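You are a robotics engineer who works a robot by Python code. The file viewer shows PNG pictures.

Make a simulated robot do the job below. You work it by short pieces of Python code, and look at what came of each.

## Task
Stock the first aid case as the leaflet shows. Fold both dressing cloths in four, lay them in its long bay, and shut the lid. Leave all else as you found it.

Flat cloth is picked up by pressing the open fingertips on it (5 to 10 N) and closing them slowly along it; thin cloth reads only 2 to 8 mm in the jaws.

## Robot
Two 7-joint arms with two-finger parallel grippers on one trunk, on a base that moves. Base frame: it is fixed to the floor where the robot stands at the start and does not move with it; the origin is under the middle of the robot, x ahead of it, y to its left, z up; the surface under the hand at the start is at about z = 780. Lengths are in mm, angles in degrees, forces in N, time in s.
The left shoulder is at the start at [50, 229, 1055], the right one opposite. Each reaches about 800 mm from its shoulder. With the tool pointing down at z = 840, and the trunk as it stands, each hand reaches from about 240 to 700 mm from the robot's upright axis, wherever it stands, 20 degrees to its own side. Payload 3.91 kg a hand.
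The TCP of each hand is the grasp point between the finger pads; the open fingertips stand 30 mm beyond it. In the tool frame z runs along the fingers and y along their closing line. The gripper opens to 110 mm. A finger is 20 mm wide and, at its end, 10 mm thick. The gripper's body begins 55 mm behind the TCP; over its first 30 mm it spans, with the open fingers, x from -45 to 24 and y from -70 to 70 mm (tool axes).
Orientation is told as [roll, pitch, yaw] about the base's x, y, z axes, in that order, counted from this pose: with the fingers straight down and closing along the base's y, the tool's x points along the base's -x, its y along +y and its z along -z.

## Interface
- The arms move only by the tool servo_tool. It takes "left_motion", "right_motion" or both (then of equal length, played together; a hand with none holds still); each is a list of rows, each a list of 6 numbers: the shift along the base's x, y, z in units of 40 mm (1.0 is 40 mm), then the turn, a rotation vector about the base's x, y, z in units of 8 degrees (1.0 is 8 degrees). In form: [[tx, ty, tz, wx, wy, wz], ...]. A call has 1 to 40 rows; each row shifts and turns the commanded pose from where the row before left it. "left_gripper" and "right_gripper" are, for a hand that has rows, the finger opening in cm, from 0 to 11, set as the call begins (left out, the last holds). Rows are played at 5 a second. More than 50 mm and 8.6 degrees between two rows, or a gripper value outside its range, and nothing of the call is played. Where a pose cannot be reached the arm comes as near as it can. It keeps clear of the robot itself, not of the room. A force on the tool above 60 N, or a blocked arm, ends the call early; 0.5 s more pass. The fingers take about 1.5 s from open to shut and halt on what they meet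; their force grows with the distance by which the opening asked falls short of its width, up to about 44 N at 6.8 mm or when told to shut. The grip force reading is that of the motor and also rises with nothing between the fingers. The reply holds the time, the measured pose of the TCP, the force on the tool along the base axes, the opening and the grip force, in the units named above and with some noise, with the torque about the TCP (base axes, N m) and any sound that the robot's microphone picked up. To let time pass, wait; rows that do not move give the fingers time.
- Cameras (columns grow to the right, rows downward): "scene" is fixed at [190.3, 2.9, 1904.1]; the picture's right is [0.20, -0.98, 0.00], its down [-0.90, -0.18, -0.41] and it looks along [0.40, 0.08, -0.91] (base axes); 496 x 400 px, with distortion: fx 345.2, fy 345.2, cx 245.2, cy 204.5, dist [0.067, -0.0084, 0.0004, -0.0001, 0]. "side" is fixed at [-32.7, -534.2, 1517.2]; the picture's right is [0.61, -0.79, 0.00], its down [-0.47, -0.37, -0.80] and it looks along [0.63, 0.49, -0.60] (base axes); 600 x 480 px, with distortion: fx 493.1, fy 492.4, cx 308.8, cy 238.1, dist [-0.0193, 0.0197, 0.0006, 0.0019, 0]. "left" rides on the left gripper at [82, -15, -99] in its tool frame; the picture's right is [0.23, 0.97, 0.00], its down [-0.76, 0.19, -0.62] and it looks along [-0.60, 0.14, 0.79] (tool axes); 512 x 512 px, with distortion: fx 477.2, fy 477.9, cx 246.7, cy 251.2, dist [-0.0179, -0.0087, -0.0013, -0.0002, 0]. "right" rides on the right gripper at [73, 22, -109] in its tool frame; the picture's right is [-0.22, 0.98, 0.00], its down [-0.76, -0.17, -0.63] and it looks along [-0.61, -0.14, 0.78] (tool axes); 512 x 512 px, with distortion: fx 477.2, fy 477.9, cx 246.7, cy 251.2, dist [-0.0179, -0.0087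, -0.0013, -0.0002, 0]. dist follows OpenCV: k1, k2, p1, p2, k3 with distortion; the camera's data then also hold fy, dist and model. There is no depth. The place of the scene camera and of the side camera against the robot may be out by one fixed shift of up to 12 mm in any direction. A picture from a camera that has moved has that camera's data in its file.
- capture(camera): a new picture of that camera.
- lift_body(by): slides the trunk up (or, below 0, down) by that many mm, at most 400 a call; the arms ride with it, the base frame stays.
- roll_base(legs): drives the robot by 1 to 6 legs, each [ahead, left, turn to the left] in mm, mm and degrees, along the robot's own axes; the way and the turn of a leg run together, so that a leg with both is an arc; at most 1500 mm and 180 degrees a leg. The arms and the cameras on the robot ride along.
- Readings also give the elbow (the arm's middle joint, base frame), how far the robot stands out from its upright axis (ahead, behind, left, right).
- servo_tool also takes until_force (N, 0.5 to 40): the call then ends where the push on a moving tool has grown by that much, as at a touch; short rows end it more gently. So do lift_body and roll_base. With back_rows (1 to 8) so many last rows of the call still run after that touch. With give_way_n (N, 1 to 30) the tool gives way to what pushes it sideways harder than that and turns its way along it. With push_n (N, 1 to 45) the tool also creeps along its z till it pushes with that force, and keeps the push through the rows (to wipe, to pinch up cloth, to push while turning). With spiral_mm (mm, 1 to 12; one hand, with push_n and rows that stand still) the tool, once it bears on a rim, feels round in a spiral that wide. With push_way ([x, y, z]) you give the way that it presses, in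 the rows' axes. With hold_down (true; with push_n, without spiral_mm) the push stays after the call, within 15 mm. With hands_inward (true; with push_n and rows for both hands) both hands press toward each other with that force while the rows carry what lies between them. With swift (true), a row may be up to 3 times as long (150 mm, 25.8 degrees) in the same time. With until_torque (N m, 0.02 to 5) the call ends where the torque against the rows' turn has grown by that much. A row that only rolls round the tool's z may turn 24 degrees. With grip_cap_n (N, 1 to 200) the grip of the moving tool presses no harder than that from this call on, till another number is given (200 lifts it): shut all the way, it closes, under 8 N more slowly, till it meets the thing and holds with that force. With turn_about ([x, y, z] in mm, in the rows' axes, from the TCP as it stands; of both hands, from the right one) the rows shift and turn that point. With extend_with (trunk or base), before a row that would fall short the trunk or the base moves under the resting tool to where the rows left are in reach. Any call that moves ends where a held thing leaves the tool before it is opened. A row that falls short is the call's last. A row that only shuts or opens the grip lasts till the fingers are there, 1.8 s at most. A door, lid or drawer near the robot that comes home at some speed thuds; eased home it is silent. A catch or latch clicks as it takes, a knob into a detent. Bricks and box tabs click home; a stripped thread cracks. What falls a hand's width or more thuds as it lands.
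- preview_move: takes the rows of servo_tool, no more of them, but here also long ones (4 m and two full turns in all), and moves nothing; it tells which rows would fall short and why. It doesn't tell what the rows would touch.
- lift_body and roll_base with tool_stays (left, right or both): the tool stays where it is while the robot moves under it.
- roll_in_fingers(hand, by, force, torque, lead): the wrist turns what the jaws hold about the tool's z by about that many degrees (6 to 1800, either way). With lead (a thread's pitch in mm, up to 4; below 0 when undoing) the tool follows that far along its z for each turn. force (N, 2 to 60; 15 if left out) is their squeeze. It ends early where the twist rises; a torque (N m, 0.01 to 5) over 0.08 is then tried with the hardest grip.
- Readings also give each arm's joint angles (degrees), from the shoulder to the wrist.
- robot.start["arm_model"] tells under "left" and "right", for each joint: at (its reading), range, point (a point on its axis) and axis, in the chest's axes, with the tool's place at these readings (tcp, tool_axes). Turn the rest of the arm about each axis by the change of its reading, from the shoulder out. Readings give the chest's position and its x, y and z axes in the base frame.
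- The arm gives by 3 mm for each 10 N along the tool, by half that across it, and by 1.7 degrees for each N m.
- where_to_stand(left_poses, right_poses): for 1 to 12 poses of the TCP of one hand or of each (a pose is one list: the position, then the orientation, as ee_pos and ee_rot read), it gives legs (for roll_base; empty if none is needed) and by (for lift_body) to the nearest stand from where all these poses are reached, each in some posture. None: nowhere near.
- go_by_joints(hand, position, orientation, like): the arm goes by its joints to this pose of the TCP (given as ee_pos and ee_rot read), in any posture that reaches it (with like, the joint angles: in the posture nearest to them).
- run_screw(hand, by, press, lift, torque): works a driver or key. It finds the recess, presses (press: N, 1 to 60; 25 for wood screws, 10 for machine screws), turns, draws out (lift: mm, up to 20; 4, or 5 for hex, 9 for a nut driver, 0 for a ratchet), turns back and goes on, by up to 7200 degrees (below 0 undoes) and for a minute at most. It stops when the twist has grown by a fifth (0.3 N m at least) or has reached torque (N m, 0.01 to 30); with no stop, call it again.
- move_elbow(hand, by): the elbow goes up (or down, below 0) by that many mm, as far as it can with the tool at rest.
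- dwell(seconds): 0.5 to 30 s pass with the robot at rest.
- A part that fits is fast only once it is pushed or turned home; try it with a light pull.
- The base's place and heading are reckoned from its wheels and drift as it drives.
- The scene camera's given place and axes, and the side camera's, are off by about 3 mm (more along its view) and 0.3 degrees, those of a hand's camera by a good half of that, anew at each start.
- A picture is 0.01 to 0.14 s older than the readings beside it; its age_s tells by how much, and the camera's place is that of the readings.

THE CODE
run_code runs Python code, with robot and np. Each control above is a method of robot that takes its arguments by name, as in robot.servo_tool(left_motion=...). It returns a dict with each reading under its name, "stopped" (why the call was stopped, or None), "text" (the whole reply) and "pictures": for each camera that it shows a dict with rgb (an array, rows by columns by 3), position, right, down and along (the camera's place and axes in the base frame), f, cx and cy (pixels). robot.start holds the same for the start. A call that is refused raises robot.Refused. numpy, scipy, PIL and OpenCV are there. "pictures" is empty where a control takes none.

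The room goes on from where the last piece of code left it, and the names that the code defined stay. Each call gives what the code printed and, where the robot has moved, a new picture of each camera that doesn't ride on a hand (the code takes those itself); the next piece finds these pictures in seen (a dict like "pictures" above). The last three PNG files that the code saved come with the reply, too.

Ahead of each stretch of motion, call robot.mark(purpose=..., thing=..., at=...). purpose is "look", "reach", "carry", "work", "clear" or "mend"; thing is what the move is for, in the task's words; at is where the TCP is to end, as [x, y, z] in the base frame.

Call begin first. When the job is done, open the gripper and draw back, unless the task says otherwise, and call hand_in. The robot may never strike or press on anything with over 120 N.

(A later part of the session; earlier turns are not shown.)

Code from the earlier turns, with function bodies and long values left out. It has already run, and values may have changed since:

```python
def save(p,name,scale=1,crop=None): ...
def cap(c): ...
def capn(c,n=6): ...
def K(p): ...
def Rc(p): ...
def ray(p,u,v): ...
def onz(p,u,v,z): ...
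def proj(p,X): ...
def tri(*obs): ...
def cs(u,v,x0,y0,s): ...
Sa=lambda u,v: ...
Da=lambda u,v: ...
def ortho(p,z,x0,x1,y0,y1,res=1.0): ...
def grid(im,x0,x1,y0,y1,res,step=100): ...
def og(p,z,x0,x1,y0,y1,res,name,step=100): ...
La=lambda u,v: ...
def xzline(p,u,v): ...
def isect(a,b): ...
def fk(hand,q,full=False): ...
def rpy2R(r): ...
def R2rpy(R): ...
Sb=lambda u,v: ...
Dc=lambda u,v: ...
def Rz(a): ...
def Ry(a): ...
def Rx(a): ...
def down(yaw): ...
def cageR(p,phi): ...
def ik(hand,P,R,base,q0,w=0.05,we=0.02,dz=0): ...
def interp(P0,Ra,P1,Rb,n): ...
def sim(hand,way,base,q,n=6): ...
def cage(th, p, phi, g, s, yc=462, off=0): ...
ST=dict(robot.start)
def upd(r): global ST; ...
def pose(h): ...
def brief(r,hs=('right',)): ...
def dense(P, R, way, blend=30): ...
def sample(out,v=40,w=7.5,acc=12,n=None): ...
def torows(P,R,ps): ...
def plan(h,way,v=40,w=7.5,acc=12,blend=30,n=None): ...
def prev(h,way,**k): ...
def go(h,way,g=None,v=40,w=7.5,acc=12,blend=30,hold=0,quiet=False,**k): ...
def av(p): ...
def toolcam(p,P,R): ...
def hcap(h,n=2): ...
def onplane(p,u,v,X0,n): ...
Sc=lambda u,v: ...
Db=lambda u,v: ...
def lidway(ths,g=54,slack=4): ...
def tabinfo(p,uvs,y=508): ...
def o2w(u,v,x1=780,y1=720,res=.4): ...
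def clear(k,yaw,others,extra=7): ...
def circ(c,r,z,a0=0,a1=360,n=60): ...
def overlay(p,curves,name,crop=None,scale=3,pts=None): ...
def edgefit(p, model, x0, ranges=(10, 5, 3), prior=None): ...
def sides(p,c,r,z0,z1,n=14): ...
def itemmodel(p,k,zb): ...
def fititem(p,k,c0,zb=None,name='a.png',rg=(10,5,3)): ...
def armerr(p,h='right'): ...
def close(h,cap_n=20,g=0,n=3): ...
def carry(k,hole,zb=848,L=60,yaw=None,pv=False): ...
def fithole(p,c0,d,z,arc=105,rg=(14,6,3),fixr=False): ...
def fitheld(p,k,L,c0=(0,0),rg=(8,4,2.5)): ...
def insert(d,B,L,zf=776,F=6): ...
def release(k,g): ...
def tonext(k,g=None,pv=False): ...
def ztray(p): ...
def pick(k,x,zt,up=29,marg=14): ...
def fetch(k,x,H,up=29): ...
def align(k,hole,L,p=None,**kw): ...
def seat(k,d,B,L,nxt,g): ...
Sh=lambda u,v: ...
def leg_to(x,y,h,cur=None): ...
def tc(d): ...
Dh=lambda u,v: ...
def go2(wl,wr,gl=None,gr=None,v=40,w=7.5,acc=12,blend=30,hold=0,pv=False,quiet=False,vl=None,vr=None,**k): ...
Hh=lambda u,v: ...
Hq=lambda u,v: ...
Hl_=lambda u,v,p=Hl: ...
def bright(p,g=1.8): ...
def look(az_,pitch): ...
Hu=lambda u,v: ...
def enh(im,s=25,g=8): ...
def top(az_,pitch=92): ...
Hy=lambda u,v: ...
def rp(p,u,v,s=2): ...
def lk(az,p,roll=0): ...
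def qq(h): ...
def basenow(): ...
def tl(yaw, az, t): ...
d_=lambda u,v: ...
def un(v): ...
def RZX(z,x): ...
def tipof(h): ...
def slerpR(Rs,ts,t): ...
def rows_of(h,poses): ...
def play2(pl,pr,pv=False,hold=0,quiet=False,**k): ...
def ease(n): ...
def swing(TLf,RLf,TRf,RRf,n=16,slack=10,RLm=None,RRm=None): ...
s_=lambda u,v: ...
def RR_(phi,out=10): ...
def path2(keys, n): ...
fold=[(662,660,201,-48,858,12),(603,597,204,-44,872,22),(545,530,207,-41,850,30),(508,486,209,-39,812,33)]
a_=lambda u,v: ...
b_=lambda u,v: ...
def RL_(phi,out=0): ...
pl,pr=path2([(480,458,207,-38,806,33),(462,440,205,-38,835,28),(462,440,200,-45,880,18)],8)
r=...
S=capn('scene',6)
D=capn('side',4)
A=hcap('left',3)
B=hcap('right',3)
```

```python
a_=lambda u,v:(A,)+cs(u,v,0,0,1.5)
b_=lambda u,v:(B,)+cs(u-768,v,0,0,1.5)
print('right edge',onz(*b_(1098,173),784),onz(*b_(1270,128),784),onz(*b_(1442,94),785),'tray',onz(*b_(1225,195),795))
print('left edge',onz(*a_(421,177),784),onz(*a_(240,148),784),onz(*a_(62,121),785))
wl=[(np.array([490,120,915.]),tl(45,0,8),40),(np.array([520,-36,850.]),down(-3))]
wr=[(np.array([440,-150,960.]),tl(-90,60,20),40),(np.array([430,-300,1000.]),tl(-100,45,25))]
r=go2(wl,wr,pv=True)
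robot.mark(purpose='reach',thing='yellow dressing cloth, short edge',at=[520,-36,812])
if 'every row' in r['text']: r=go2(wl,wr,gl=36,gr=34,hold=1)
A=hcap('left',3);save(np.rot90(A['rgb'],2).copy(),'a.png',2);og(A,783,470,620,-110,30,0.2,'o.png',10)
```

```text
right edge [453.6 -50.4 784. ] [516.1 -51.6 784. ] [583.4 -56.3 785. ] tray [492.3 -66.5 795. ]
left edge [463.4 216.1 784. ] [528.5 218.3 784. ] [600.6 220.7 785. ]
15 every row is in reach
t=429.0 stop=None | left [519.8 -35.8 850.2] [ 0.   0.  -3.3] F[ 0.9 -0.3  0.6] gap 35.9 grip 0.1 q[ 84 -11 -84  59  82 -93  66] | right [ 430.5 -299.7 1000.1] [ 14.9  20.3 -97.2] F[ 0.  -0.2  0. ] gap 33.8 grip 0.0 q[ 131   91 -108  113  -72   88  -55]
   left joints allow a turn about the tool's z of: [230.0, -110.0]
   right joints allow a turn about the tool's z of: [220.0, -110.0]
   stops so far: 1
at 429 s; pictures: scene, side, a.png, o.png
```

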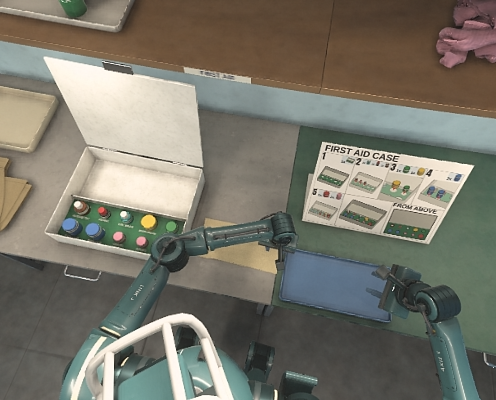

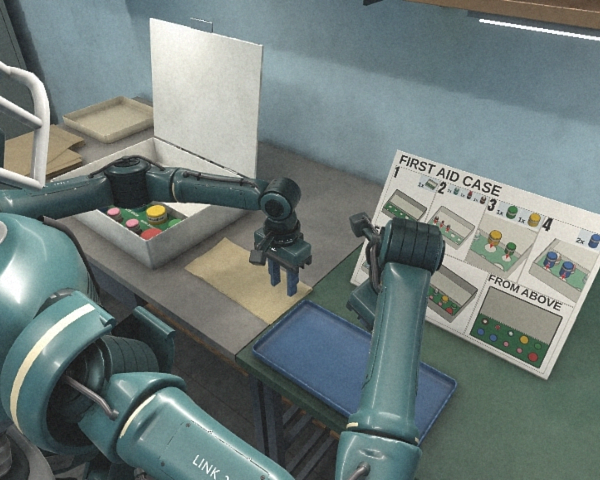

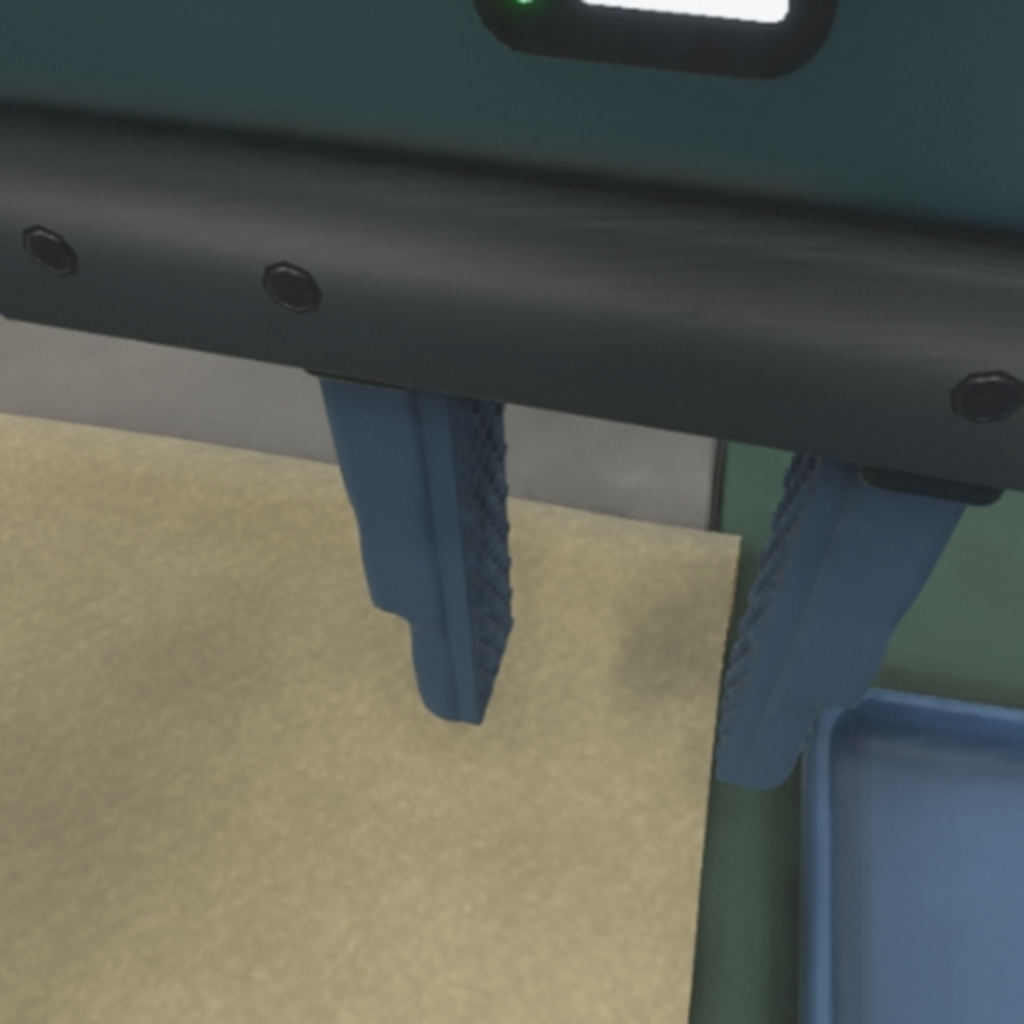

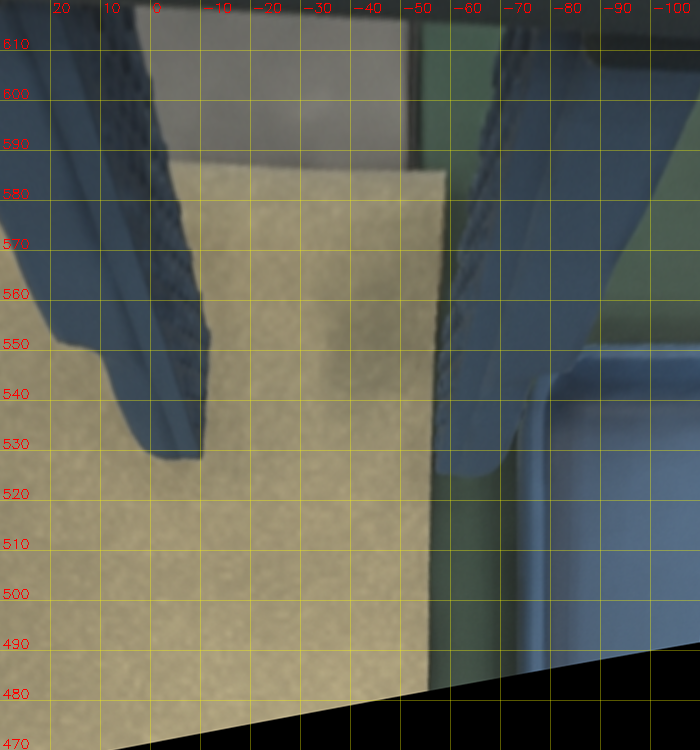

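```python
R=down(-2)
r=go('left',[(np.array([519,-39.2,822.]),R)],v=15)
r=go('left',[(np.array([519,-39.2,804.]),R)],v=4,until_force=5)
A=hcap('left',2);save(np.rot90(A['rgb'],2).copy(),'a0.png',2)
```

```text
t=430.0 stop=None | left [519.1 -38.7 821.5] [ 0.1  0.  -2.2] F[ 1.1 -0.4  0.2] gap 35.9 grip 0.0 q[ 81 -12 -86  58  80 -90  67]
   left joints allow a turn about the tool's z of: [240.0, -100.0]
   stops so far: 1
t=431.6 stop=stopped in row 5 (left hand): the force on the tool changed by as much as was asked; the commanded pose now lies on the row's line, as far along as the tool got | left [518.9 -39.9 811.9] [ 0.2  0.1 -1.7] F[-0.1  0.3  1.4] gap 35.9 grip 0.3 q[ 80 -12 -86  57  79 -90  67]
   left joints allow a turn about the tool's z of: [240.0, -110.0]
   stops so far: 1
   stopped in row 5 (left hand): the force on the tool changed by as much as was asked; the commanded pose now lies on the row's line, as far along as the tool got
at 432 s; pictures: scene, side, a0.png
```

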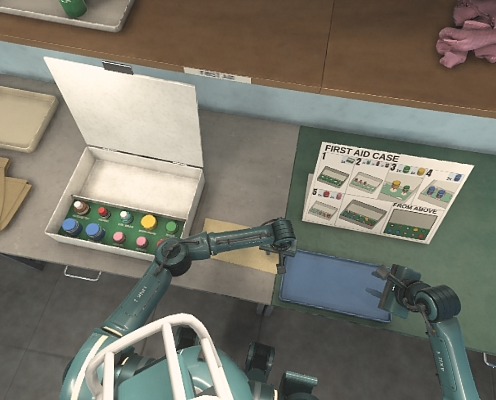

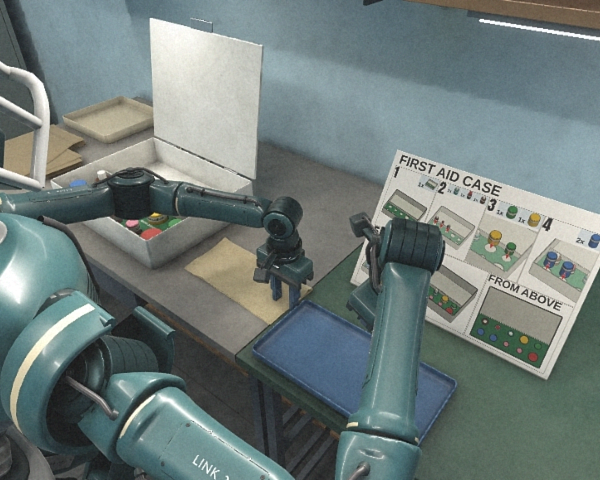

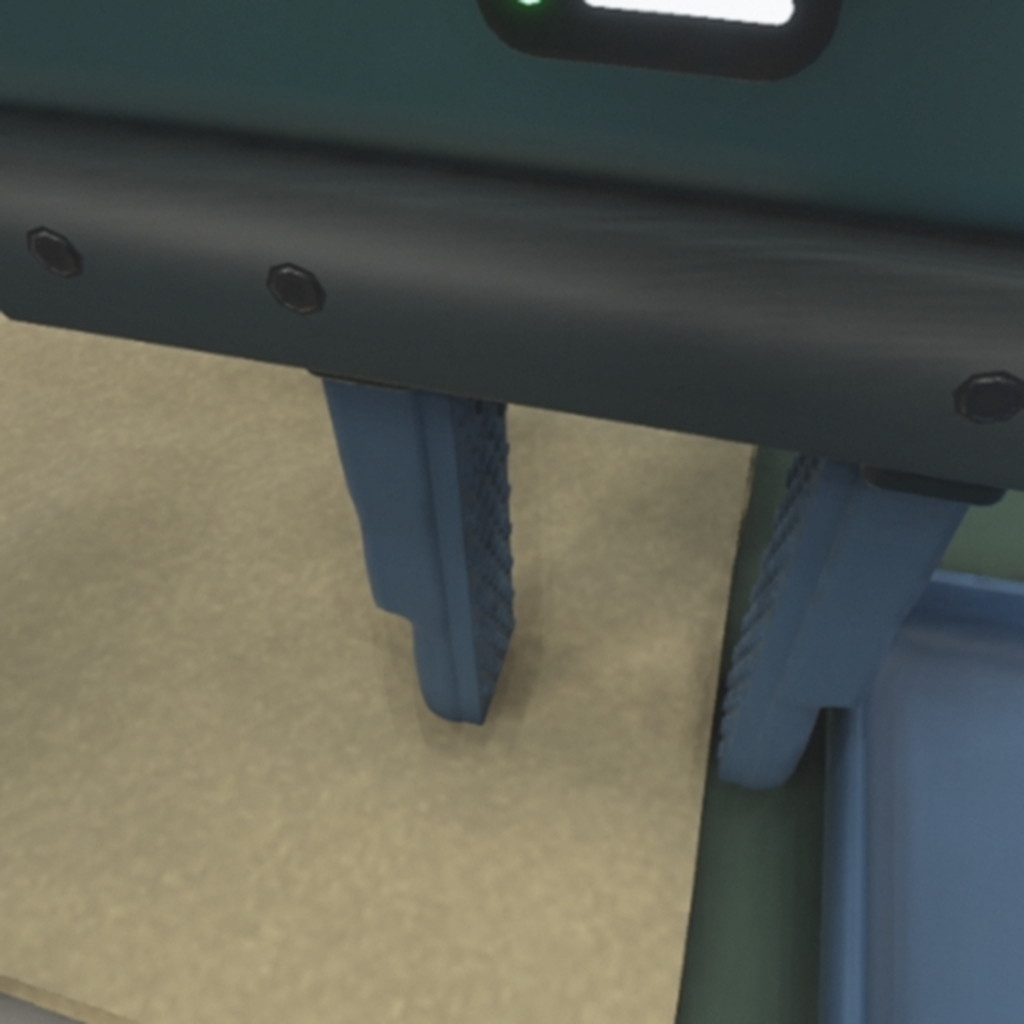

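```python
robot.mark(purpose='work',thing='yellow dressing cloth, second fold',at=[519,-39,810])
t0=np.array(ST['left_torque'])
r=upd(robot.servo_tool(left_motion=[[0]*6]*4,push_n=7,push_way=[0,0,-1]));brief(r,('left',));print(t0,ST['left_torque'])
r=upd(robot.servo_tool(left_motion=[[0]*6]*8,left_gripper=0,grip_cap_n=7,push_n=7,push_way=[0,0,-1]));brief(r,('left',))
A=hcap('left',3)
save(np.rot90(A['rgb'],2).copy(),'a.png',2)
```

```text
t=432.5 stop=None | left [518.9 -39.9 811.7] [ 0.3  0.  -1.7] F[-0.1  0.4  6.7] gap 35.9 grip 0.3 q[ 80 -12 -86  57  79 -90  67]
   left joints allow a turn about the tool's z of: [240.0, -110.0]
   stops so far: 1
[ 0. -0.  0.] [0.08, 0.0, -0.01]
t=436.3 stop=None | left [519.7 -39.8 812. ] [ 0.  -0.2 -1.7] F[-0.1  0.9  6.2] gap 5.2 grip 4.0 q[ 80 -12 -86  57  78 -90  67]
   left joints allow a turn about the tool's z of: [240.0, -110.0]
   stops so far: 1
at 436 s; pictures: scene, side, a.png
```

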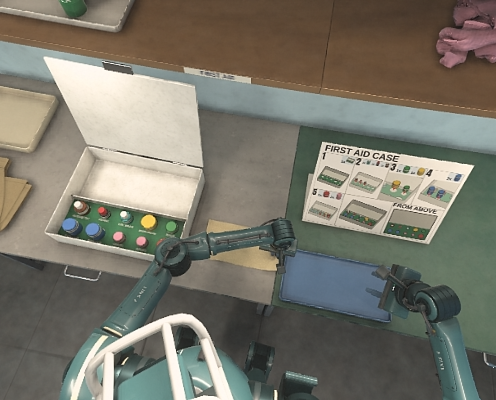

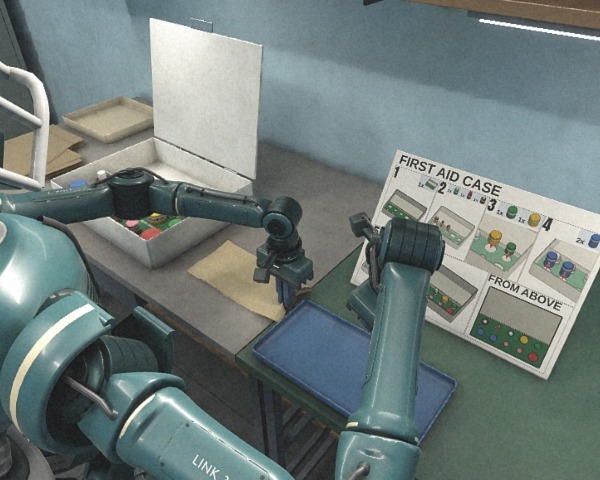

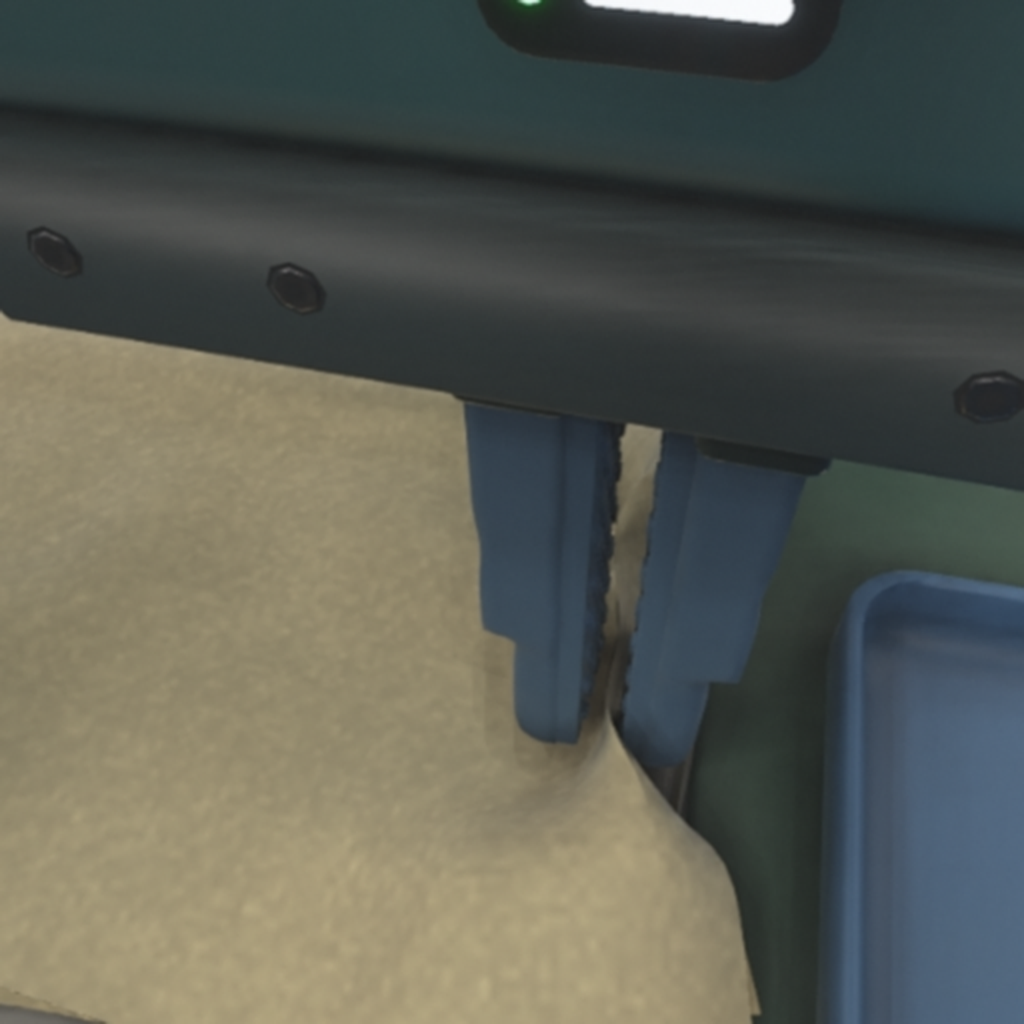

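```python
r=upd(robot.servo_tool(left_motion=[[0]*6]*2,left_gripper=0,grip_cap_n=30));brief(r,('left',))
def TP(tip,R): return (np.array(tip,float)-30*R[:,2],R)
def RY_(phi,yaw=-2): return tl(yaw,-90,phi)   # fingers point to -y by phi
way=[TP([519,-45,805],RY_(0))+(10,),TP([518,-68,830],RY_(8))]
r=prev('left',way)
r=go('left',way,v=14,hold=1)
A=hcap('left',3);S=capn('scene',4);D=capn('side',3)
save(np.rot90(A['rgb'],2).copy(),'a.png',2);og(S,787,400,680,-130,300,0.4,'s.png',50); save(D,'d.png',5,(170,200,350,360))
```

```text
t=436.9 stop=None | left [519.7 -39.8 812. ] [-0.3 -0.1 -1.7] F[ 0.5 -0.7  5.9] gap 2.9 grip 37.2 q[ 80 -12 -86  57  78 -90  67]
   left joints allow a turn about the tool's z of: [240.0, -110.0]
   stops so far: 1
5 every row is in reach
t=438.4 stop=None | left [517.4 -63.7 857.1] [-7.9 -0.1 -2.2] F[ 0.3  0.2 -0.3] gap 2.9 grip 26.5 q[ 82 -12 -80  59  80 -88  68]
   left joints allow a turn about the tool's z of: [240.0, -100.0]
   stops so far: 1
at 439 s; pictures: scene, side, a.png, s.png, d.png
```

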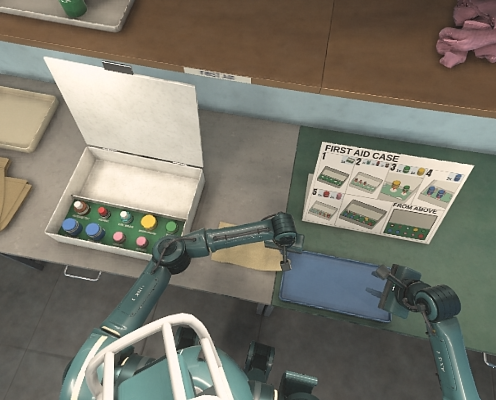

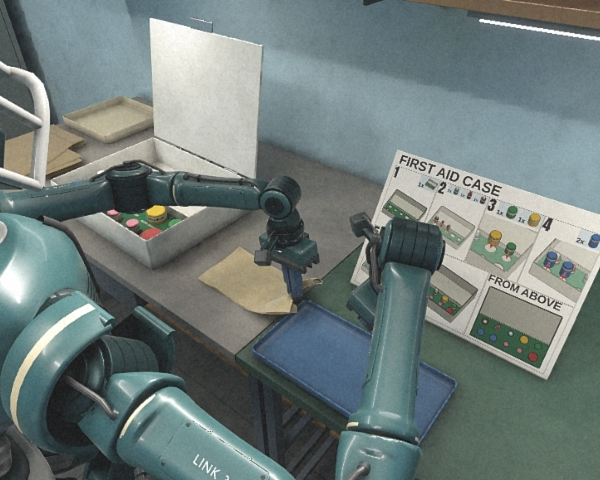

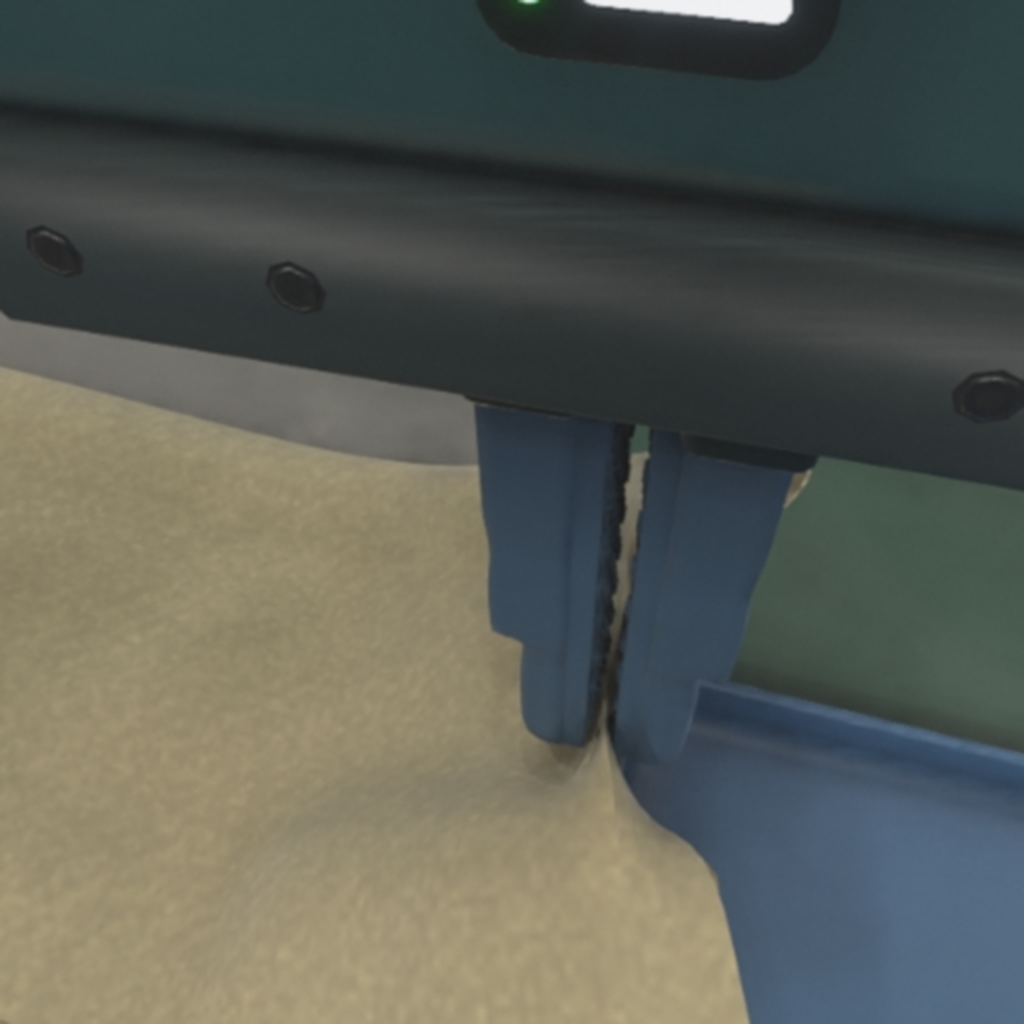

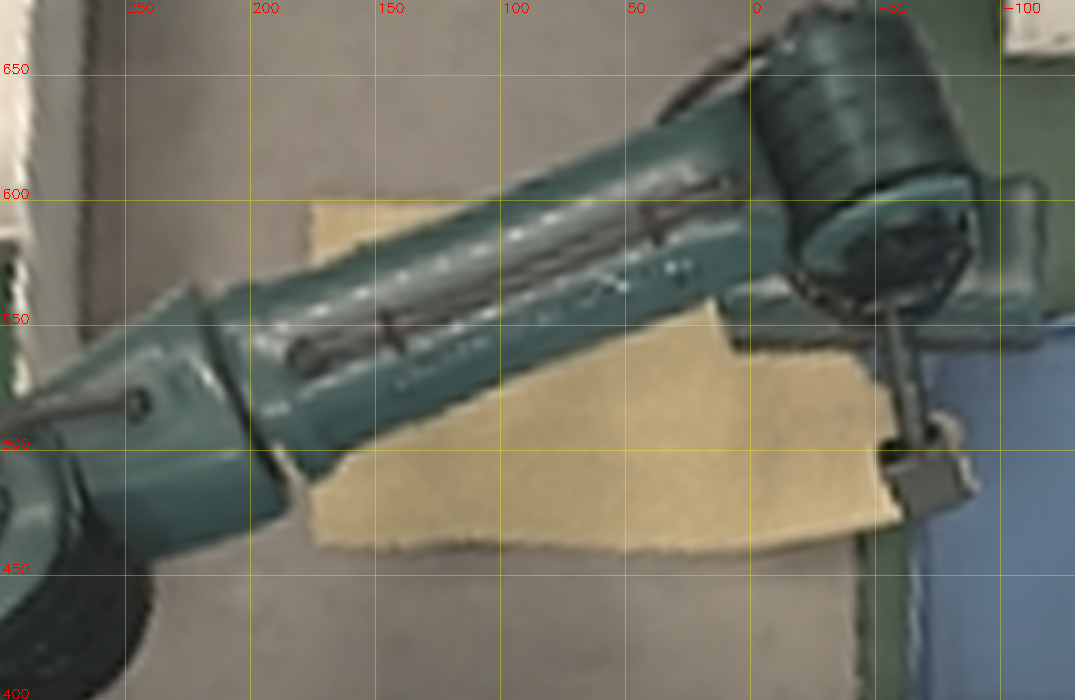

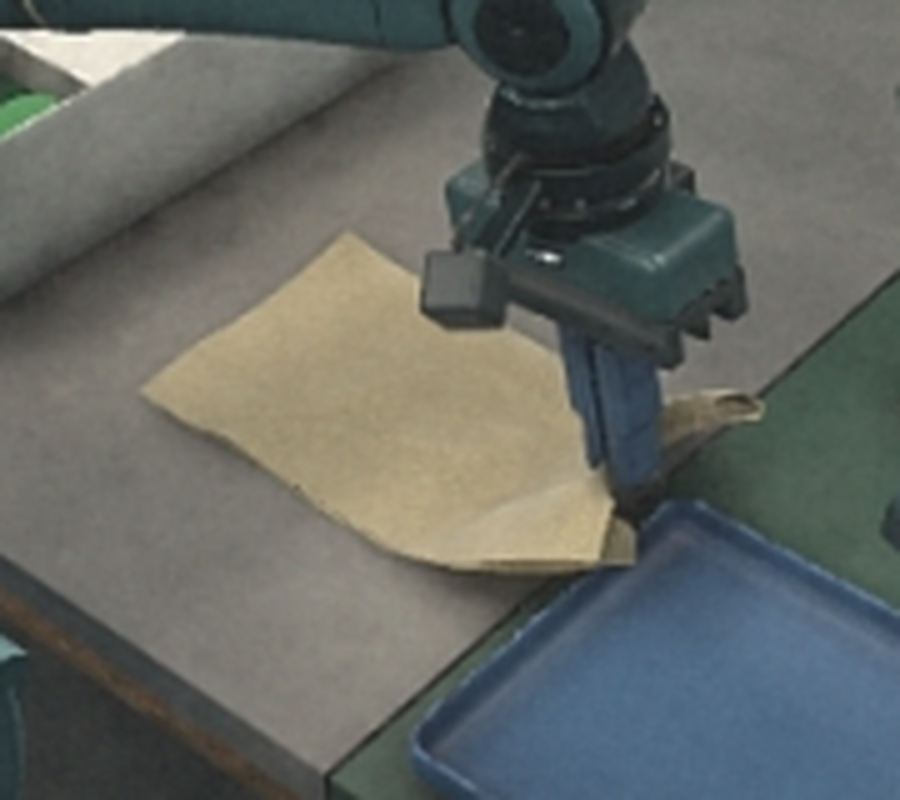

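```python
way=[TP([520,-35,872],RY_(8))+(25,),TP([523,30,889],RY_(14))+(30,),TP([527,100,860],RY_(22))+(25,),TP([529,136,815],RY_(26))]
r=prev('left',way)
robot.mark(purpose='work',thing='yellow dressing cloth, second fold',at=[529,155,822])
r=go('left',way,v=18,hold=1)
A=hcap('left',3);S=capn('scene',4);D=capn('side',3)
save(np.rot90(A['rgb'],2).copy(),'a.png',2);og(S,787,400,680,-130,300,0.4,'s.png',50); save(D,'d.png',5,(150,180,330,340))
```

```text
10 every row is in reach
t=442.3 stop=None | left [529.5 149.6 841. ] [-25.9  -0.7  -1.7] F[ 0.4  0.1 -0.2] gap 2.7 grip 25.8 q[ 68  33 -68  95  86 -79  55]
   left joints allow a turn about the tool's z of: [220.0, -120.0]
   stops so far: 1
at 442 s; pictures: scene, side, a.png, s.png, d.png
```

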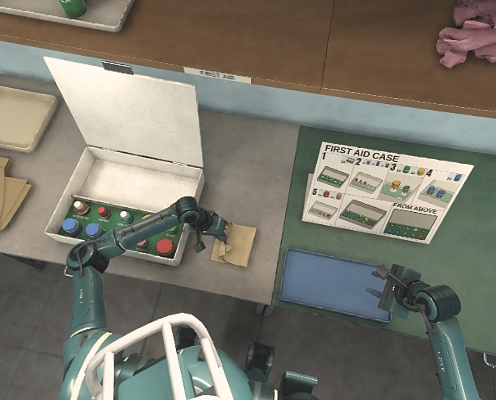

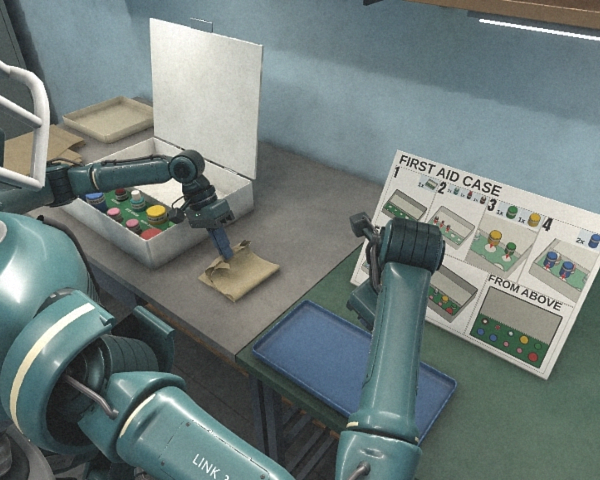

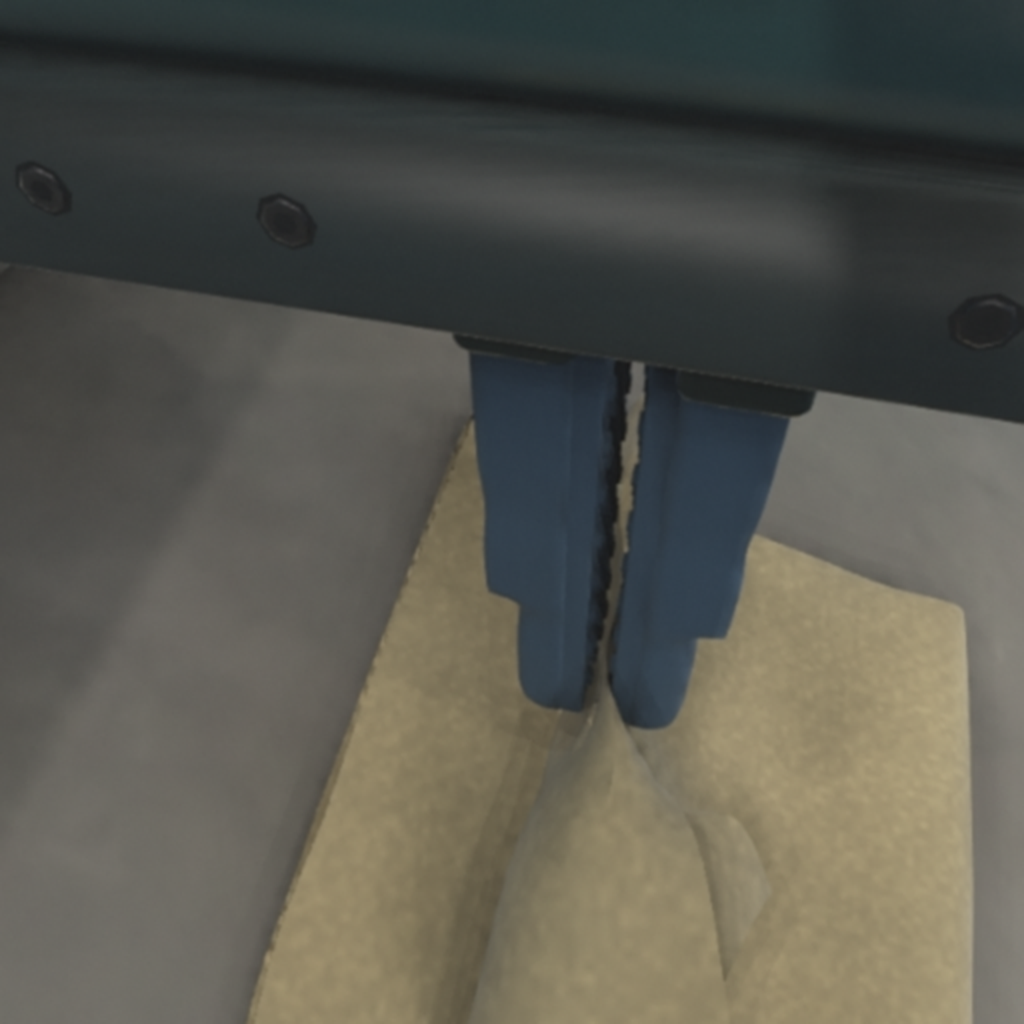

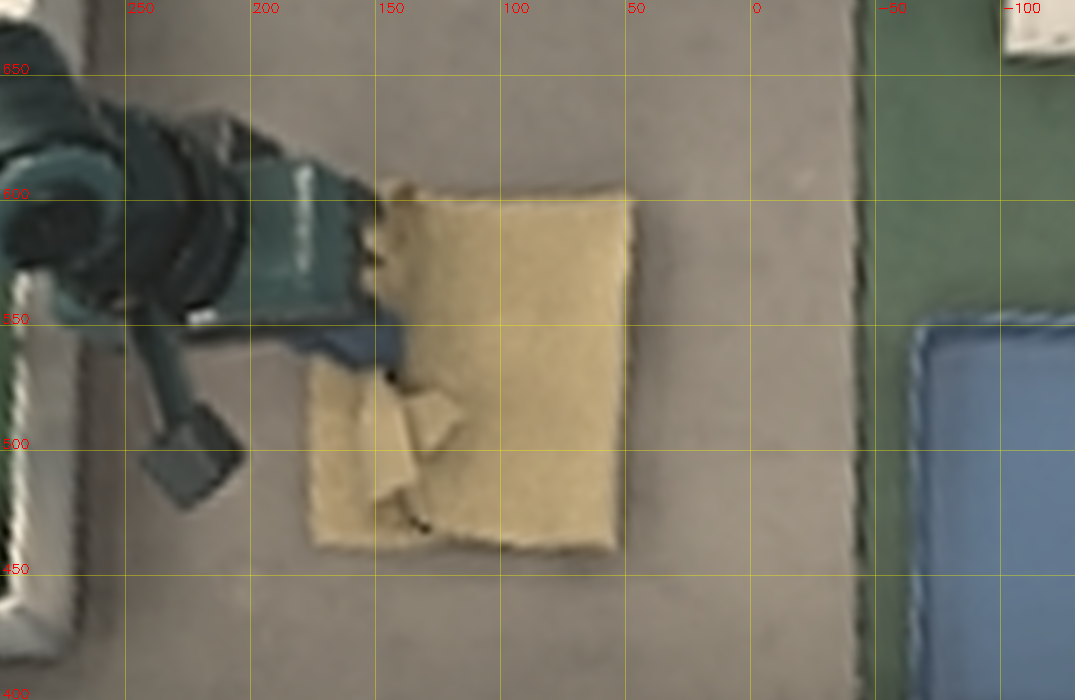

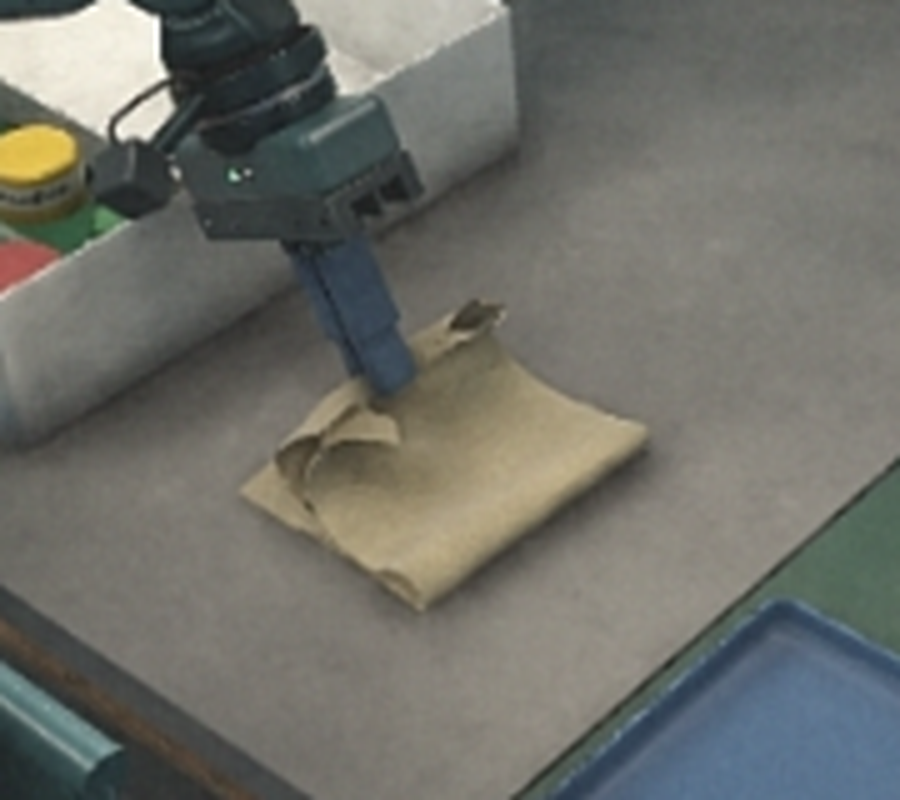

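```python
r=go('left',[TP([529,141,800],RY_(25))],v=10)
r=upd(robot.servo_tool(left_motion=[[0]*6]*2,left_gripper=3.0))
robot.mark(purpose='clear',thing='yellow dressing cloth',at=[529,170,860])
way=[TP([529,160,797],RY_(12))+(5,),TP([529,180,798],RY_(0))+(8,),TP([529,172,835],RY_(0))]
r=go('left',way,v=10,w=5,hold=1)
A=hcap('left',3);S=capn('scene',4);D=capn('side',3)
save(np.rot90(A['rgb'],2).copy(),'a.png',2);og(S,787,400,680,-130,300,0.4,'s.png',50); save(D,'d.png',7,(170,210,300,320))
```

```text
t=443.4 stop=None | left [528.7 153.6 827.6] [-25.1  -1.1  -1.7] F[ 0.4  0.3 -0.1] gap 2.7 grip 26.1 q[ 68  34 -70  95  86 -77  54]
   left joints allow a turn about the tool's z of: [220.0, -120.0]
   stops so far: 1
t=446.9 stop=None | left [529.5 172.4 864.6] [ 0.1  0.  -2. ] F[-0.2  0.  -0.2] gap 29.7 grip 0.1 q[ 80  25 -77  91  81 -99  62]
   left joints allow a turn about the tool's z of: [230.0, -110.0]
   stops so far: 1
at 447 s; pictures: scene, side, a.png, s.png, d.png
```

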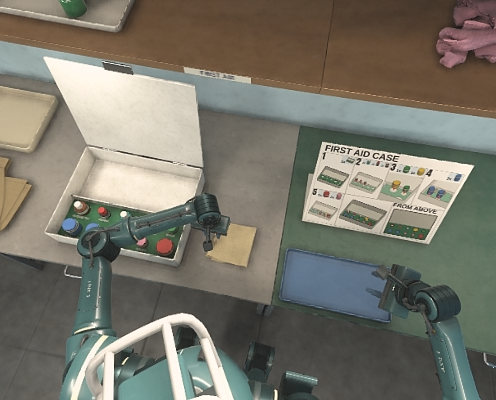

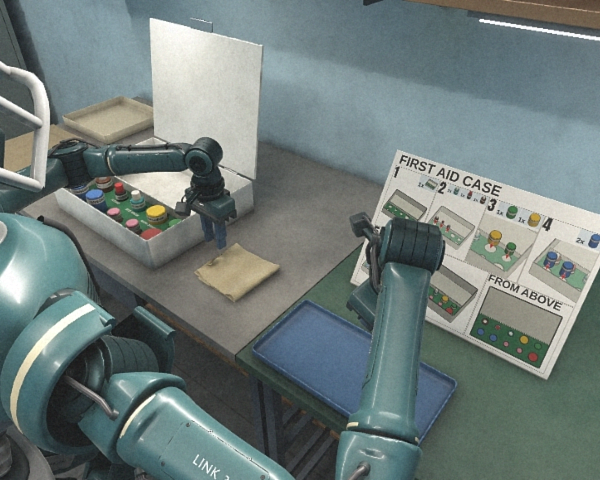

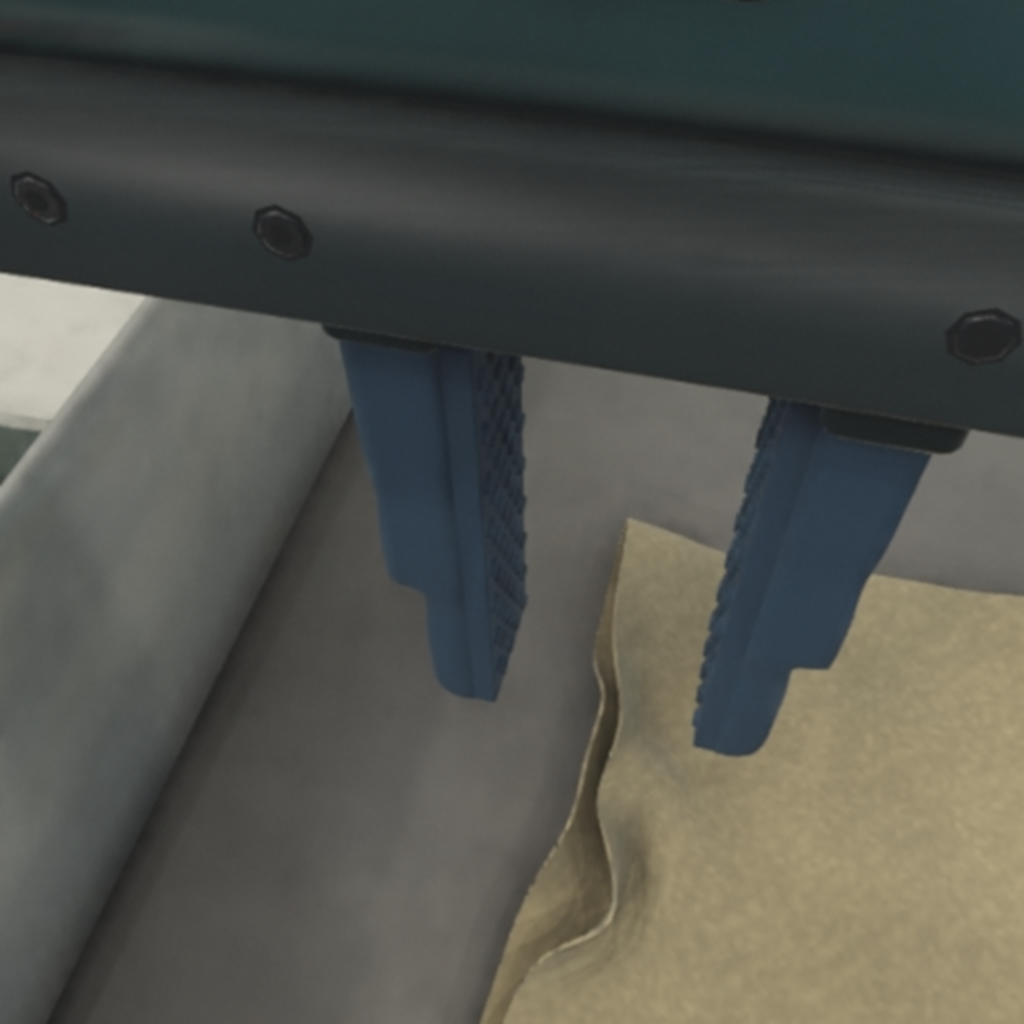

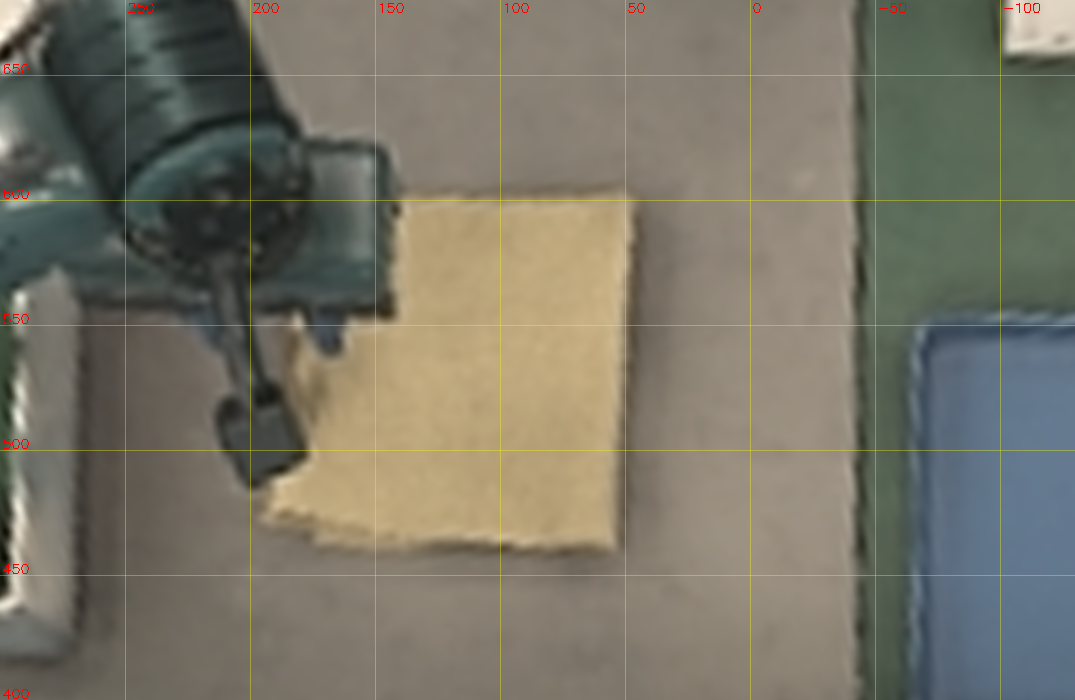

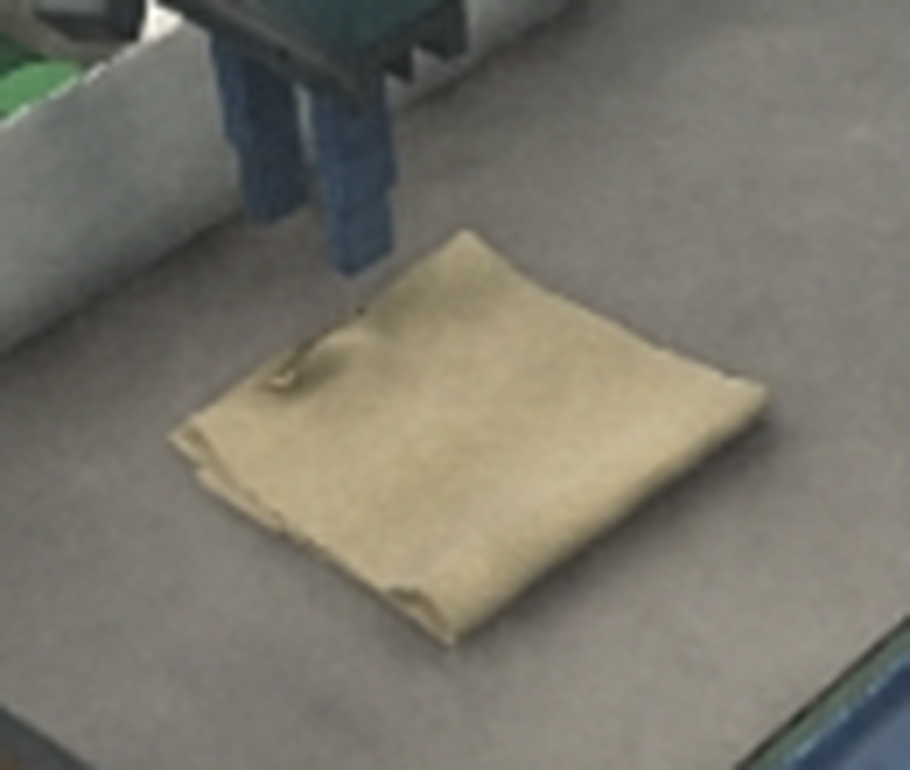

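```python
og(A,788,470,630,100,280,0.2,'o.png',10)
S=capn('scene',6);og(S,787,540,800,220,720,0.5,'s.png',50)
```

```text
at 447 s; pictures: o.png, s.png
```

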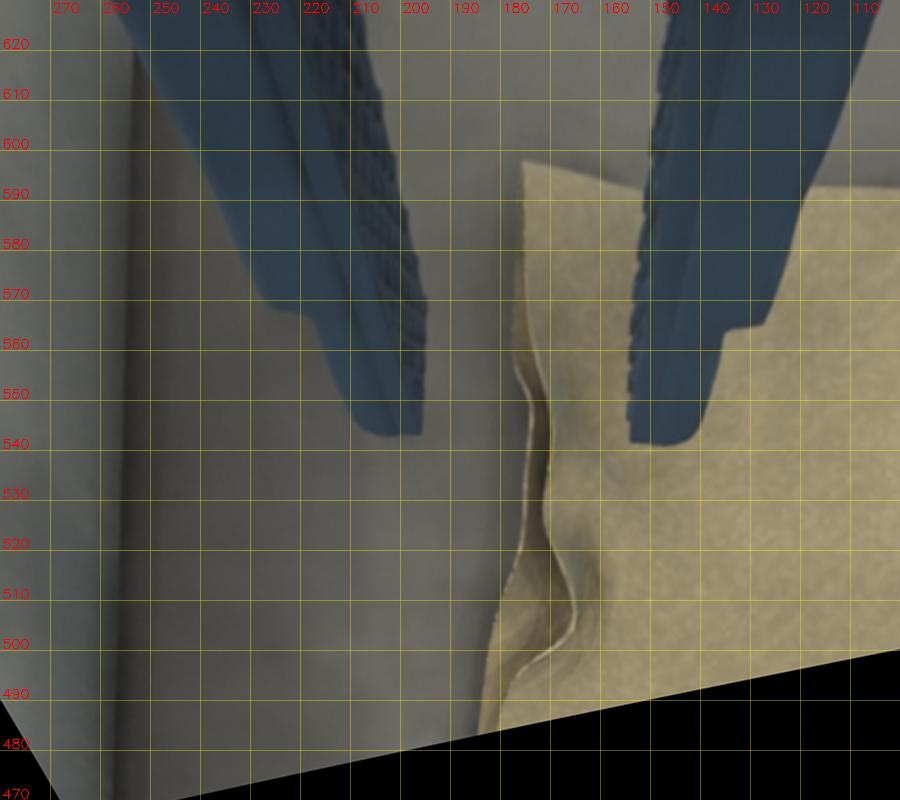

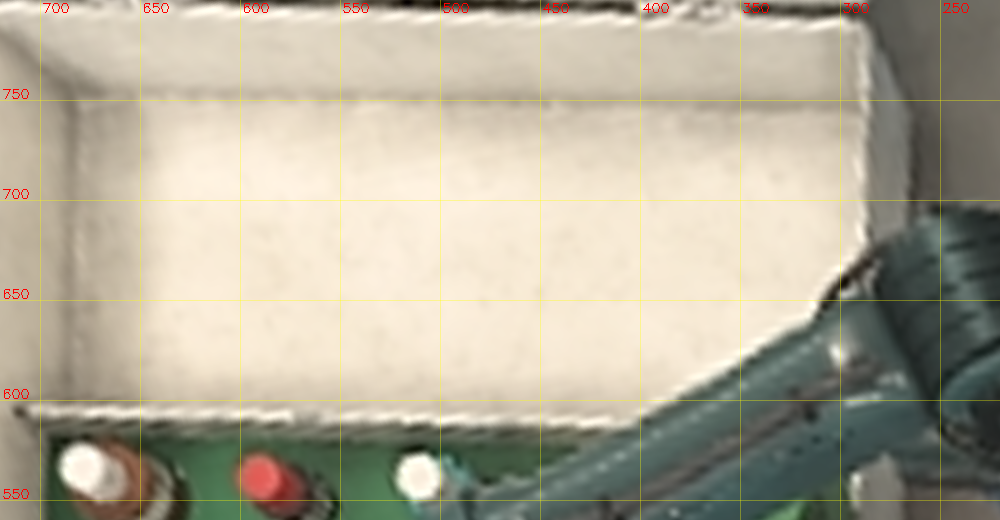

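```python
robot.mark(purpose='reach',thing='yellow dressing cloth, folded',at=[528,159,813])
R=down(0)
r=go('left',[(np.array([528,160,845.]),R,5),(np.array([528,160,824.]),R)],g=38,v=12)
r=go('left',[(np.array([528,160,804.]),R)],v=4,until_force=5)
r=upd(robot.servo_tool(left_motion=[[0]*6]*3,push_n=8,push_way=[0,0,-1]));brief(r,('left',))
r=upd(robot.servo_tool(left_motion=[[0]*6]*8,left_gripper=0,grip_cap_n=7,push_n=8,push_way=[0,0,-1]));brief(r,('left',))
r=upd(robot.servo_tool(left_motion=[[0]*6]*2,left_gripper=0,grip_cap_n=30));brief(r,('left',))
A=hcap('left',3);D=capn('side',3)
save(np.rot90(A['rgb'],2).copy(),'a.png',2); save(D,'d.png',7,(170,210,300,320))
```

```text
t=448.2 stop=None | left [527.3 159.8 824.3] [0.1 0.1 0. ] F[-0.2  0.   0.1] gap 37.6 grip 0.1 q[ 77  23 -80  90  78 -95  65]
   left joints allow a turn about the tool's z of: [230.0, -110.0]
   stops so far: 1
t=449.9 stop=stopped in row 6 (left hand): the force on the tool changed by as much as was asked; the commanded pose now lies on the row's line, as far along as the tool got | left [528.  159.9 813.9] [0. 0. 0.] F[-0.2  0.1  1.4] gap 37.6 grip 0.1 q[ 76  23 -80  90  77 -94  65]
   left joints allow a turn about the tool's z of: [230.0, -110.0]
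   stops so far: 1
   stopped in row 6 (left hand): the force on the tool changed by as much as was asked; the commanded pose now lies on the row's line, as far along as the tool got
t=450.6 stop=None | left [528.1 159.7 813.4] [-0.2 -0.1  0. ] F[-0.5  1.6  7.5] gap 37.6 grip 0.1 q[ 76  23 -80  90  77 -94  65]
   left joints allow a turn about the tool's z of: [230.0, -110.0]
   stops so far: 1
t=454.0 stop=None | left [528.1 159.8 813.5] [-0.3 -0.2  0. ] F[-0.2  0.3  7.8] gap 16.9 grip 4.3 q[ 76  24 -80  90  77 -94  64]
   left joints allow a turn about the tool's z of: [230.0, -110.0]
   stops so far: 1
t=454.8 stop=None | left [528.6 160.  815.3] [-0.3 -0.2  0. ] F[ 1.1  2.  12. ] gap 5.7 grip 22.2 q[ 76  24 -80  90  77 -94  64]
   left joints allow a turn about the tool's z of: [230.0, -110.0]
   stops so far: 1
at 455 s; pictures: scene, side, a.png, d.png
```

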